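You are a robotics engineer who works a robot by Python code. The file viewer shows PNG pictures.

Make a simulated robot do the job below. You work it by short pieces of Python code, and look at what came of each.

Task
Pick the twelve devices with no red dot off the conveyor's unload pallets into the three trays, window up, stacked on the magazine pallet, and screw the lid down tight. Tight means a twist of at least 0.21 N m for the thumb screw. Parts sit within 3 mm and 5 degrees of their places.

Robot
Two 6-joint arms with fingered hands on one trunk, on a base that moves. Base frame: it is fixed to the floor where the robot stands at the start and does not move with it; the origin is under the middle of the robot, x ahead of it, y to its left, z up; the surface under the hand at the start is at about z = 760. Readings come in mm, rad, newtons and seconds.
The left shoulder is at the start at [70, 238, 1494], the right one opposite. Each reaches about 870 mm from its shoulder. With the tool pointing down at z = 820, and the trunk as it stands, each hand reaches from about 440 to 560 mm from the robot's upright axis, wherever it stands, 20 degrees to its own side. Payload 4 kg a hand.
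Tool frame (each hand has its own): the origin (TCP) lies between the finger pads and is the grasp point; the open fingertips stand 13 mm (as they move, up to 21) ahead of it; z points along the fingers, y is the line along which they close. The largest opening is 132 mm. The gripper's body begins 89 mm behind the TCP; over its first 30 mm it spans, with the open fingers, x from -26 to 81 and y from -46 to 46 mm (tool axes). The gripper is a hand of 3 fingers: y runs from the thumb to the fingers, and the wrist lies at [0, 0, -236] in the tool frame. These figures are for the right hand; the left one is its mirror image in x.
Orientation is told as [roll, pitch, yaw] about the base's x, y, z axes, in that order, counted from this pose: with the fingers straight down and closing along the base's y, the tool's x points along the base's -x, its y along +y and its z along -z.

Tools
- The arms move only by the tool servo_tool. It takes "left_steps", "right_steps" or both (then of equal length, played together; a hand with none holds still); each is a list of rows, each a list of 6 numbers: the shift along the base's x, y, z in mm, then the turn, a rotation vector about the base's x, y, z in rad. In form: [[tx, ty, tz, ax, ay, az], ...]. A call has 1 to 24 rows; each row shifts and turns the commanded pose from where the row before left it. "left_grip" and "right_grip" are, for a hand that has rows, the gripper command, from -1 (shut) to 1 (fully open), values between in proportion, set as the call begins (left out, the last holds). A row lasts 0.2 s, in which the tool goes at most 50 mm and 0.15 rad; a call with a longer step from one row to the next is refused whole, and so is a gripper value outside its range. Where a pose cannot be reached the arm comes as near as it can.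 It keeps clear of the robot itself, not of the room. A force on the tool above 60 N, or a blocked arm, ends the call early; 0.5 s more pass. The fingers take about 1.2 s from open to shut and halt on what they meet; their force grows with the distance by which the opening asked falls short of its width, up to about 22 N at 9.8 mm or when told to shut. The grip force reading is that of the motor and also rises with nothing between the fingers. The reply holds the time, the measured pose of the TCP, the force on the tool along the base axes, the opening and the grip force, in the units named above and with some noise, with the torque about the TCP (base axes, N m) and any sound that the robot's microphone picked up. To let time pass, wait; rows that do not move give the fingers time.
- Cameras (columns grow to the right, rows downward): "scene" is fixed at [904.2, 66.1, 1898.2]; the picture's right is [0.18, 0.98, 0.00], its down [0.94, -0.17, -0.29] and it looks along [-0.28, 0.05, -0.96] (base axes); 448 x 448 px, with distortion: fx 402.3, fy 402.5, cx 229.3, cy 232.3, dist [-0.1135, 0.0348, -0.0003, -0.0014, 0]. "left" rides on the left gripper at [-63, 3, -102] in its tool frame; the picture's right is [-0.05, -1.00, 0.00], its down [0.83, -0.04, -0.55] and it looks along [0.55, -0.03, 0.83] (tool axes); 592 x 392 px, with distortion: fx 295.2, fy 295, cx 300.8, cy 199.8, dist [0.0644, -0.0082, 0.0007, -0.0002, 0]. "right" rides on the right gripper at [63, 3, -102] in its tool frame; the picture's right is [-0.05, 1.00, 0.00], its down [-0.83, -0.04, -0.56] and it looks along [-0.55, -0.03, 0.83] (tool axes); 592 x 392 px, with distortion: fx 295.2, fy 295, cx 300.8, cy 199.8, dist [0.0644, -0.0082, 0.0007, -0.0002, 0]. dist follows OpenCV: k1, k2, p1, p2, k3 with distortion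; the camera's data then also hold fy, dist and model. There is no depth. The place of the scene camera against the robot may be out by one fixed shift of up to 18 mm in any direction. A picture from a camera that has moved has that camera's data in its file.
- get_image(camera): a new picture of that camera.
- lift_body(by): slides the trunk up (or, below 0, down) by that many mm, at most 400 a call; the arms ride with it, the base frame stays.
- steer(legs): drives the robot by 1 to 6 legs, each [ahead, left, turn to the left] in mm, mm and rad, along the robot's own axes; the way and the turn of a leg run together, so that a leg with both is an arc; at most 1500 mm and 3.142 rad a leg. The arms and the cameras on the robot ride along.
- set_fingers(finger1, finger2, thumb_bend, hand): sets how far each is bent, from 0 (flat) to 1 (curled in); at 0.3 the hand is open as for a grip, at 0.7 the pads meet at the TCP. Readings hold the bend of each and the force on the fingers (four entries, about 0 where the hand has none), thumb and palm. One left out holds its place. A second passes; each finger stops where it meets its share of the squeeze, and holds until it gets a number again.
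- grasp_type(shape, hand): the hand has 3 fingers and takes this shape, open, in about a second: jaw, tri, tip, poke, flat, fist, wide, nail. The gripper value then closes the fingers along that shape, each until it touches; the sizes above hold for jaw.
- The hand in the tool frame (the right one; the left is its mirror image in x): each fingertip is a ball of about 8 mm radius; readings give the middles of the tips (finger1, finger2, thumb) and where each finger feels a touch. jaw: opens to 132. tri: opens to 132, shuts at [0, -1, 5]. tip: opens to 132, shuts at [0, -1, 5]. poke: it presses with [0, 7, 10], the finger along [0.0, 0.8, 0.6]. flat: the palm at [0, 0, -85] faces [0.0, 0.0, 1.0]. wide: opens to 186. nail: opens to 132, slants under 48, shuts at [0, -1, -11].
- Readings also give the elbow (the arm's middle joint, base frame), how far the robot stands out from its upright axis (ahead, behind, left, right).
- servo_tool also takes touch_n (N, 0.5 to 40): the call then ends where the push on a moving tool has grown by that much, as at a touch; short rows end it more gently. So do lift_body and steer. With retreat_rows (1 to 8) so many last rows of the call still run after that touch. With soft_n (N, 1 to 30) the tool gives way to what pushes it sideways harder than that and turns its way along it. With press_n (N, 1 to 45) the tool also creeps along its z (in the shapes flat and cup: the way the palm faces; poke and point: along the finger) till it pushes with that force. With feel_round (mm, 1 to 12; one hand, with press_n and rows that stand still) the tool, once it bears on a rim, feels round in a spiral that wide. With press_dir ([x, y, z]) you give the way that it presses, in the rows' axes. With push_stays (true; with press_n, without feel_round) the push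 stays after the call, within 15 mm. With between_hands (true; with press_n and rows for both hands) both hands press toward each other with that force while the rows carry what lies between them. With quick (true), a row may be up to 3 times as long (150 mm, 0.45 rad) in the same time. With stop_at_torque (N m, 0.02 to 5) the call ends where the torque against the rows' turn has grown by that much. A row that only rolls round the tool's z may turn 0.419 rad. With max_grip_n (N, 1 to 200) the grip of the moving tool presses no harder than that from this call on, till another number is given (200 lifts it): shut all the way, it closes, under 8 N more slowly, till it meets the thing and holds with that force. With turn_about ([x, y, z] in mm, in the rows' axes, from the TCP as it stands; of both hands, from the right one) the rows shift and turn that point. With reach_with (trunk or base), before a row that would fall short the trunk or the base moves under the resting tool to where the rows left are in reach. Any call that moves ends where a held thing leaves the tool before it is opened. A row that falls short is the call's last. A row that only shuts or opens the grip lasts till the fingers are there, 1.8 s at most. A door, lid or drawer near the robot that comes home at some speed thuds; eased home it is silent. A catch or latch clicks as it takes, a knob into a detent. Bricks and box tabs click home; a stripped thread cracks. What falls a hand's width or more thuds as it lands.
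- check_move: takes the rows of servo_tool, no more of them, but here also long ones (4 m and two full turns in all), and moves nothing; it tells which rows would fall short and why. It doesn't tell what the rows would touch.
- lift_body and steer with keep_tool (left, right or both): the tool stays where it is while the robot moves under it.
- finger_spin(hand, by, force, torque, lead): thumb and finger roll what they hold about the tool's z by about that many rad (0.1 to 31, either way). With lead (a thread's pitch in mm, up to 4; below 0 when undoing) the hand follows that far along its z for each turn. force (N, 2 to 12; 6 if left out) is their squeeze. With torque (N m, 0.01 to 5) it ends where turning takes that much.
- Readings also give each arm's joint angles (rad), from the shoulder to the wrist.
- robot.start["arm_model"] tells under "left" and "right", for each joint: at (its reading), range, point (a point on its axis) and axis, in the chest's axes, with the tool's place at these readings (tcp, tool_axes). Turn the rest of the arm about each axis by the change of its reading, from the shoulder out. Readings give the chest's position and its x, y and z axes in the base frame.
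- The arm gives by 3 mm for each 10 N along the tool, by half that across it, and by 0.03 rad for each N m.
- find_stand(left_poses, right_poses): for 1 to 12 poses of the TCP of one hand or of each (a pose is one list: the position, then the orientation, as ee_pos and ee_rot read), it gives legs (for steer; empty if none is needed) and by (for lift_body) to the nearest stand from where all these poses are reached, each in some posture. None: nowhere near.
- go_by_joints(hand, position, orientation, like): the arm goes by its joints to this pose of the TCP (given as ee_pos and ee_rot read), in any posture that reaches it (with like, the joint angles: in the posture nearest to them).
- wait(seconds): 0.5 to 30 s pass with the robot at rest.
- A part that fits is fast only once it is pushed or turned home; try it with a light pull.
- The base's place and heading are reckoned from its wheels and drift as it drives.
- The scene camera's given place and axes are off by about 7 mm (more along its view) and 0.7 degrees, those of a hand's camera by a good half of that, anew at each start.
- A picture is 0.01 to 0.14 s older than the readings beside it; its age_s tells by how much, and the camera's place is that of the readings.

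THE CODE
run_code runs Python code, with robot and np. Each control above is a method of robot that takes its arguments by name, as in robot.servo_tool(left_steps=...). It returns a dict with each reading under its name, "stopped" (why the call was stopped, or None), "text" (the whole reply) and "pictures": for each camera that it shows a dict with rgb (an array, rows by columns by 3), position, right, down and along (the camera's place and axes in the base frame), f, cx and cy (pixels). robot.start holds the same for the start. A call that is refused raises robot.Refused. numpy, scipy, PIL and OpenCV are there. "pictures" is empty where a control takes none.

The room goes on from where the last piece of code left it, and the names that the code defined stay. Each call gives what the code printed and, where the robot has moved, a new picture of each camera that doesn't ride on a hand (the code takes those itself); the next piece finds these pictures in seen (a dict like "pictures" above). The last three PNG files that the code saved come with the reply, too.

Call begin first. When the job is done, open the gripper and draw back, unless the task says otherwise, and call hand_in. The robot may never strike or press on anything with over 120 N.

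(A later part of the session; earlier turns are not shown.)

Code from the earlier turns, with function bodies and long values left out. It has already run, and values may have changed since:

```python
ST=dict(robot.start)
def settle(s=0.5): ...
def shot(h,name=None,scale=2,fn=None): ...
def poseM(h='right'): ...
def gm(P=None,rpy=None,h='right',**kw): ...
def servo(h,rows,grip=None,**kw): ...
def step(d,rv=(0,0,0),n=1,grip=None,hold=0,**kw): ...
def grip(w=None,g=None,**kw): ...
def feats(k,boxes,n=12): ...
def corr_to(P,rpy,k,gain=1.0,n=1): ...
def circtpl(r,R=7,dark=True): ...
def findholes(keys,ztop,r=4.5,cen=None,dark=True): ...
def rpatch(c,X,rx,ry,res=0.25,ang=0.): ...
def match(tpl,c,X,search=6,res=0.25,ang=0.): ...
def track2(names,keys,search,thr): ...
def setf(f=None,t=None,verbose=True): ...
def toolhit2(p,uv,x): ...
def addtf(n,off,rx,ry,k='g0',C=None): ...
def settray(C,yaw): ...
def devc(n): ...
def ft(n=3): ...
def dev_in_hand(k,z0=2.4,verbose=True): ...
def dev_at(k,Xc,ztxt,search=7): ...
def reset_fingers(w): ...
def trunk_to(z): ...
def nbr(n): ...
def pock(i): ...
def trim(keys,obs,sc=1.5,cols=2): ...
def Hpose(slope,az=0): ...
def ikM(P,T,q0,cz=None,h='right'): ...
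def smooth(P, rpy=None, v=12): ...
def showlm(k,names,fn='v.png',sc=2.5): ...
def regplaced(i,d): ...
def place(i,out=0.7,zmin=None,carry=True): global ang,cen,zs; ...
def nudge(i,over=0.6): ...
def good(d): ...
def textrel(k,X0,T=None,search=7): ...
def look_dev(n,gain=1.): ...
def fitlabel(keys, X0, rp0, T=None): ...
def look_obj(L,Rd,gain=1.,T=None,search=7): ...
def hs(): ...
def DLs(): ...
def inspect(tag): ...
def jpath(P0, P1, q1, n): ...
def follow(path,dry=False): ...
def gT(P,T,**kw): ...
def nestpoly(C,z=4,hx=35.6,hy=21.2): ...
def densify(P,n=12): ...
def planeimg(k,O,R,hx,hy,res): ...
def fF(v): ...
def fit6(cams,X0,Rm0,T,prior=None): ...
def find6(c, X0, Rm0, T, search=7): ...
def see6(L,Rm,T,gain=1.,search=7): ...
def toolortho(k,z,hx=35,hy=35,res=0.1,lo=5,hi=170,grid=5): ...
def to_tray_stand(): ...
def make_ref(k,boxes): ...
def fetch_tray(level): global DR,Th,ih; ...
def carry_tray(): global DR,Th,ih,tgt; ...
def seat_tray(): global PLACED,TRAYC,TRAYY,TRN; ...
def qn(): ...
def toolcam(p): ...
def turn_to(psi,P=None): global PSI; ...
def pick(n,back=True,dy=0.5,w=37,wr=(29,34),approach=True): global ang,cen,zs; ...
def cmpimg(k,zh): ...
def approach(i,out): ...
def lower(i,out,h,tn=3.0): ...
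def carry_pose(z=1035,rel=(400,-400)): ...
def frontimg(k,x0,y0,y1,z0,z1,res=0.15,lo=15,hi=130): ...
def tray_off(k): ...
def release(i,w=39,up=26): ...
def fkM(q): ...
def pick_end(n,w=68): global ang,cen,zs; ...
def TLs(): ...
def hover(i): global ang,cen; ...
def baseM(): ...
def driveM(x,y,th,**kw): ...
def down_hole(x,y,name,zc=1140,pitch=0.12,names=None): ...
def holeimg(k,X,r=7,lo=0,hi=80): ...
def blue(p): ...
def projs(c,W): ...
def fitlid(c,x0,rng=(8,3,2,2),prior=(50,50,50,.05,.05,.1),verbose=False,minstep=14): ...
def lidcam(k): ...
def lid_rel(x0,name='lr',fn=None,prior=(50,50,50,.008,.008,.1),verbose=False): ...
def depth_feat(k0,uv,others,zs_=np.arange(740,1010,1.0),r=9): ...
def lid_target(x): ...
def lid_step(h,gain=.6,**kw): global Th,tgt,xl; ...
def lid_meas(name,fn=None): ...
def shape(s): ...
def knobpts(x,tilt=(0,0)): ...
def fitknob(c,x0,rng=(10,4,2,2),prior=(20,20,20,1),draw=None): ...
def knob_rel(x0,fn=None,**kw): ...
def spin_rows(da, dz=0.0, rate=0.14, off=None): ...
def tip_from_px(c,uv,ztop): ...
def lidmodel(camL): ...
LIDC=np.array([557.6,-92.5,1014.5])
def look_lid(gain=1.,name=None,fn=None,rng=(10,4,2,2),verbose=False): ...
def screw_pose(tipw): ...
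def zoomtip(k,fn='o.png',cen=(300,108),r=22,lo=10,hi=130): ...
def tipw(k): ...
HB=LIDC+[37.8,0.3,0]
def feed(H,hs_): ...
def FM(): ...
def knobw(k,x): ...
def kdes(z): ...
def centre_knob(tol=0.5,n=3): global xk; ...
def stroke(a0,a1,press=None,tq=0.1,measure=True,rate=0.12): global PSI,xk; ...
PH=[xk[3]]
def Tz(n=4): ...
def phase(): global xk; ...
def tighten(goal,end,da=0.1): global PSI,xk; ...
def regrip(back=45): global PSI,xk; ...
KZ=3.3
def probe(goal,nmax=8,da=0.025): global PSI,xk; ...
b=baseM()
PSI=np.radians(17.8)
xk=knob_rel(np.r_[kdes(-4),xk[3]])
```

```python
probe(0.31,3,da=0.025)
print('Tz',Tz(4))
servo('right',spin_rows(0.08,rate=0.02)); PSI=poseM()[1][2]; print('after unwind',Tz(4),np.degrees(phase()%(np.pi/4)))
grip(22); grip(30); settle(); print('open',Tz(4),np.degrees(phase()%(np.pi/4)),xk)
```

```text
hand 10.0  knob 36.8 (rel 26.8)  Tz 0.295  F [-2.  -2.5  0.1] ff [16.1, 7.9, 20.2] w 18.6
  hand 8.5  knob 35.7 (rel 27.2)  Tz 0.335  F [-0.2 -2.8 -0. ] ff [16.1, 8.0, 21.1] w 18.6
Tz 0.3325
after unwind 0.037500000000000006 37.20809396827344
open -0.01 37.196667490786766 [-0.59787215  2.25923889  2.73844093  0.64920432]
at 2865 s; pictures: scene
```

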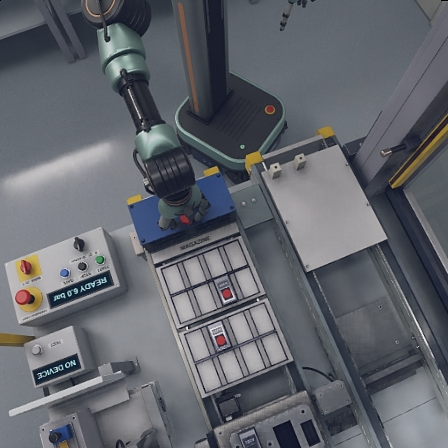

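```python
step([0,0,55],n=6); print(poseM())
gm(poseM()[0],[0,0,0]); grip(g=1)
b=baseM(); driveM(b[0]-80,b[1],b[2]); print(baseM(),poseM())
look_lid(1,rng=(14,6,3,2,2))
shot('right',fn='r.png')
```

```text
(array([ 591.01000613,  -94.48112618, 1097.70918109]), array([-0.003     , -0.005     ,  0.22883071]))
base C [-184.457  292.065    0.569] front 116 stopped None
[-193.96174014  282.02957828    0.60483071] (array([ 509.5009658 ,  -92.56655761, 1099.84468059]), array([-0.002     ,  0.001     ,  0.00083071]))
v402 TCP [ 517.46  -91.87 1095.19] [-0.0012  0.0001  0.0003] off [ 7.96  0.7  -4.66] 224/258 0.14
at 2871 s; pictures: scene, r.png
```

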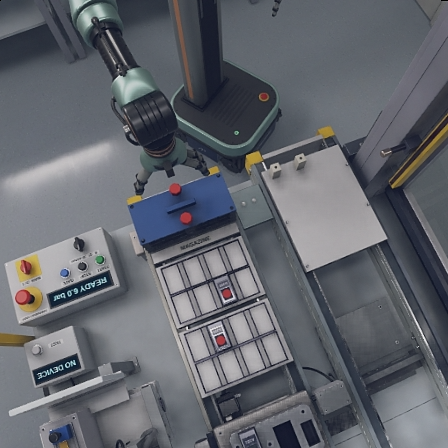

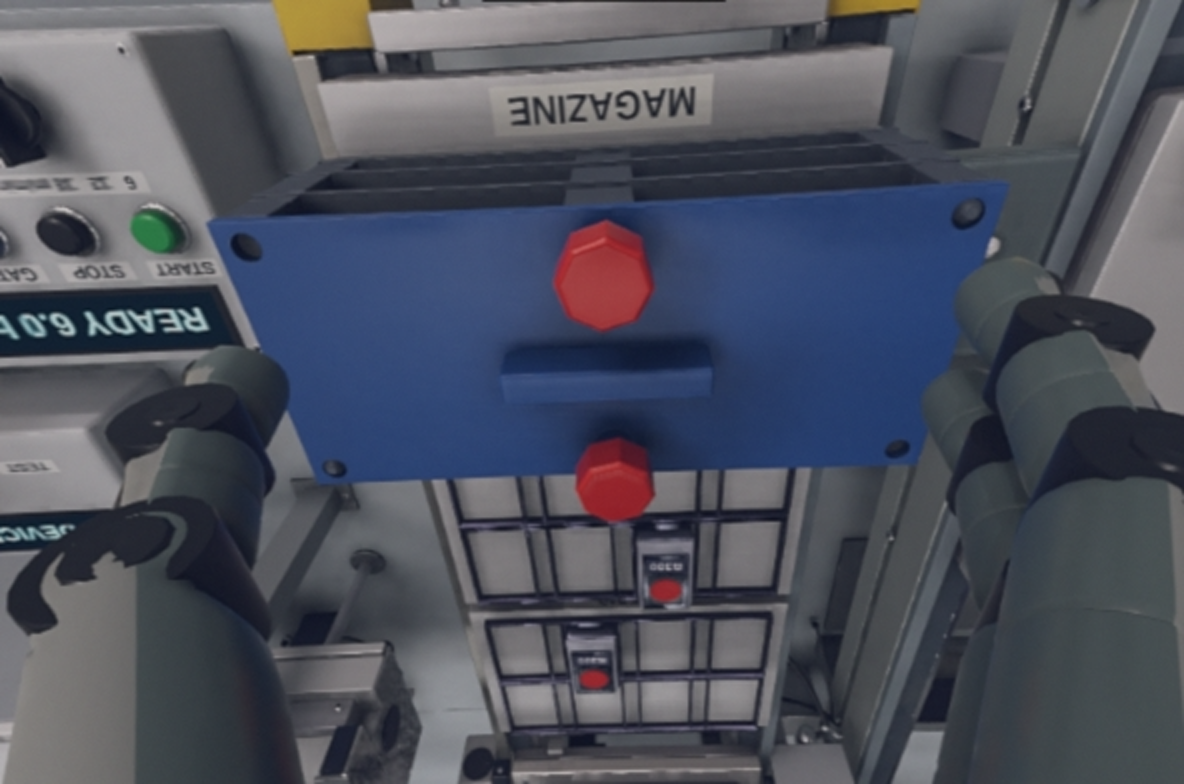

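```python
b=baseM(); driveM(b[0]-100,b[1],b[2]); print(baseM(),poseM())
settle(1.0); shot('right','fin',fn='r.png')
from PIL import Image
im=frontimg('fin',LIDC[0]-50,-200,15,940,1050,res=0.2,lo=10,hi=170); Image.fromarray(im).save('f.png')
print(ST['right_width'],ST['left_width'],FM())
```

```text
base C [-284.385  293.154    0.568] front 16 stopped None
[-285.72865746  280.62383493    0.60334828] (array([ 418.4854418 ,  -91.90308233, 1095.46585595]), array([-0.001     ,  0.        , -0.00065172]))
130.6 132.0 [ 0.15 -0.12 -0.01]
at 2874 s; pictures: scene, r.png, f.png
```

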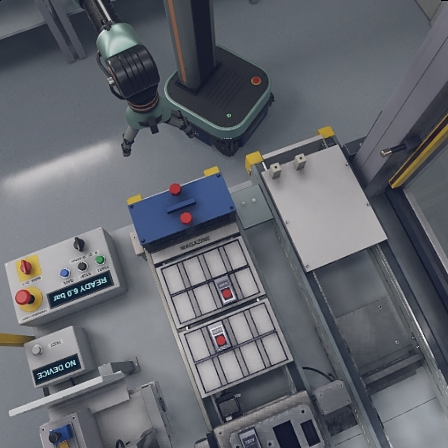

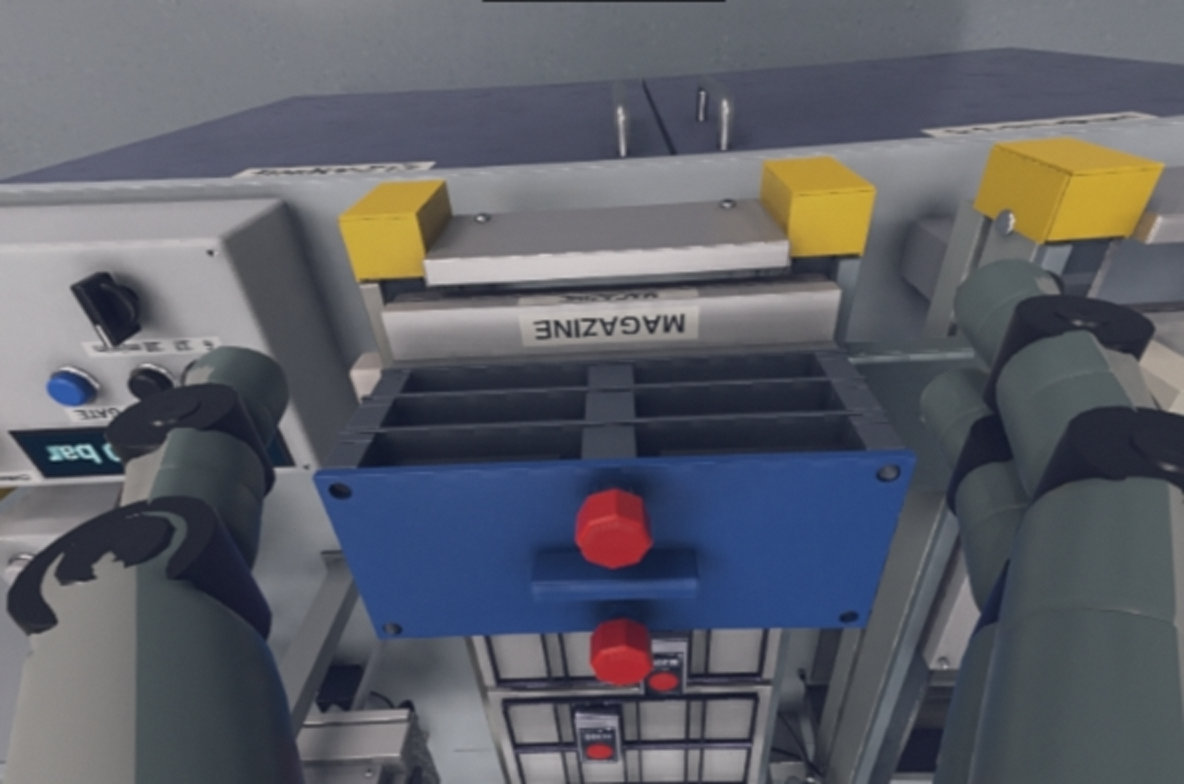

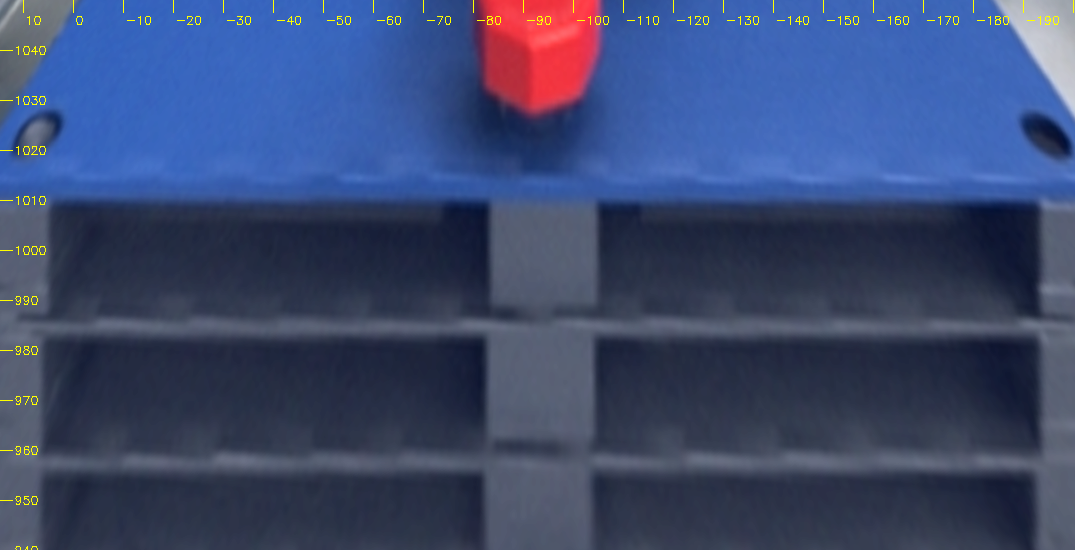

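Request:
hand_in()

```text
Handed in.
```

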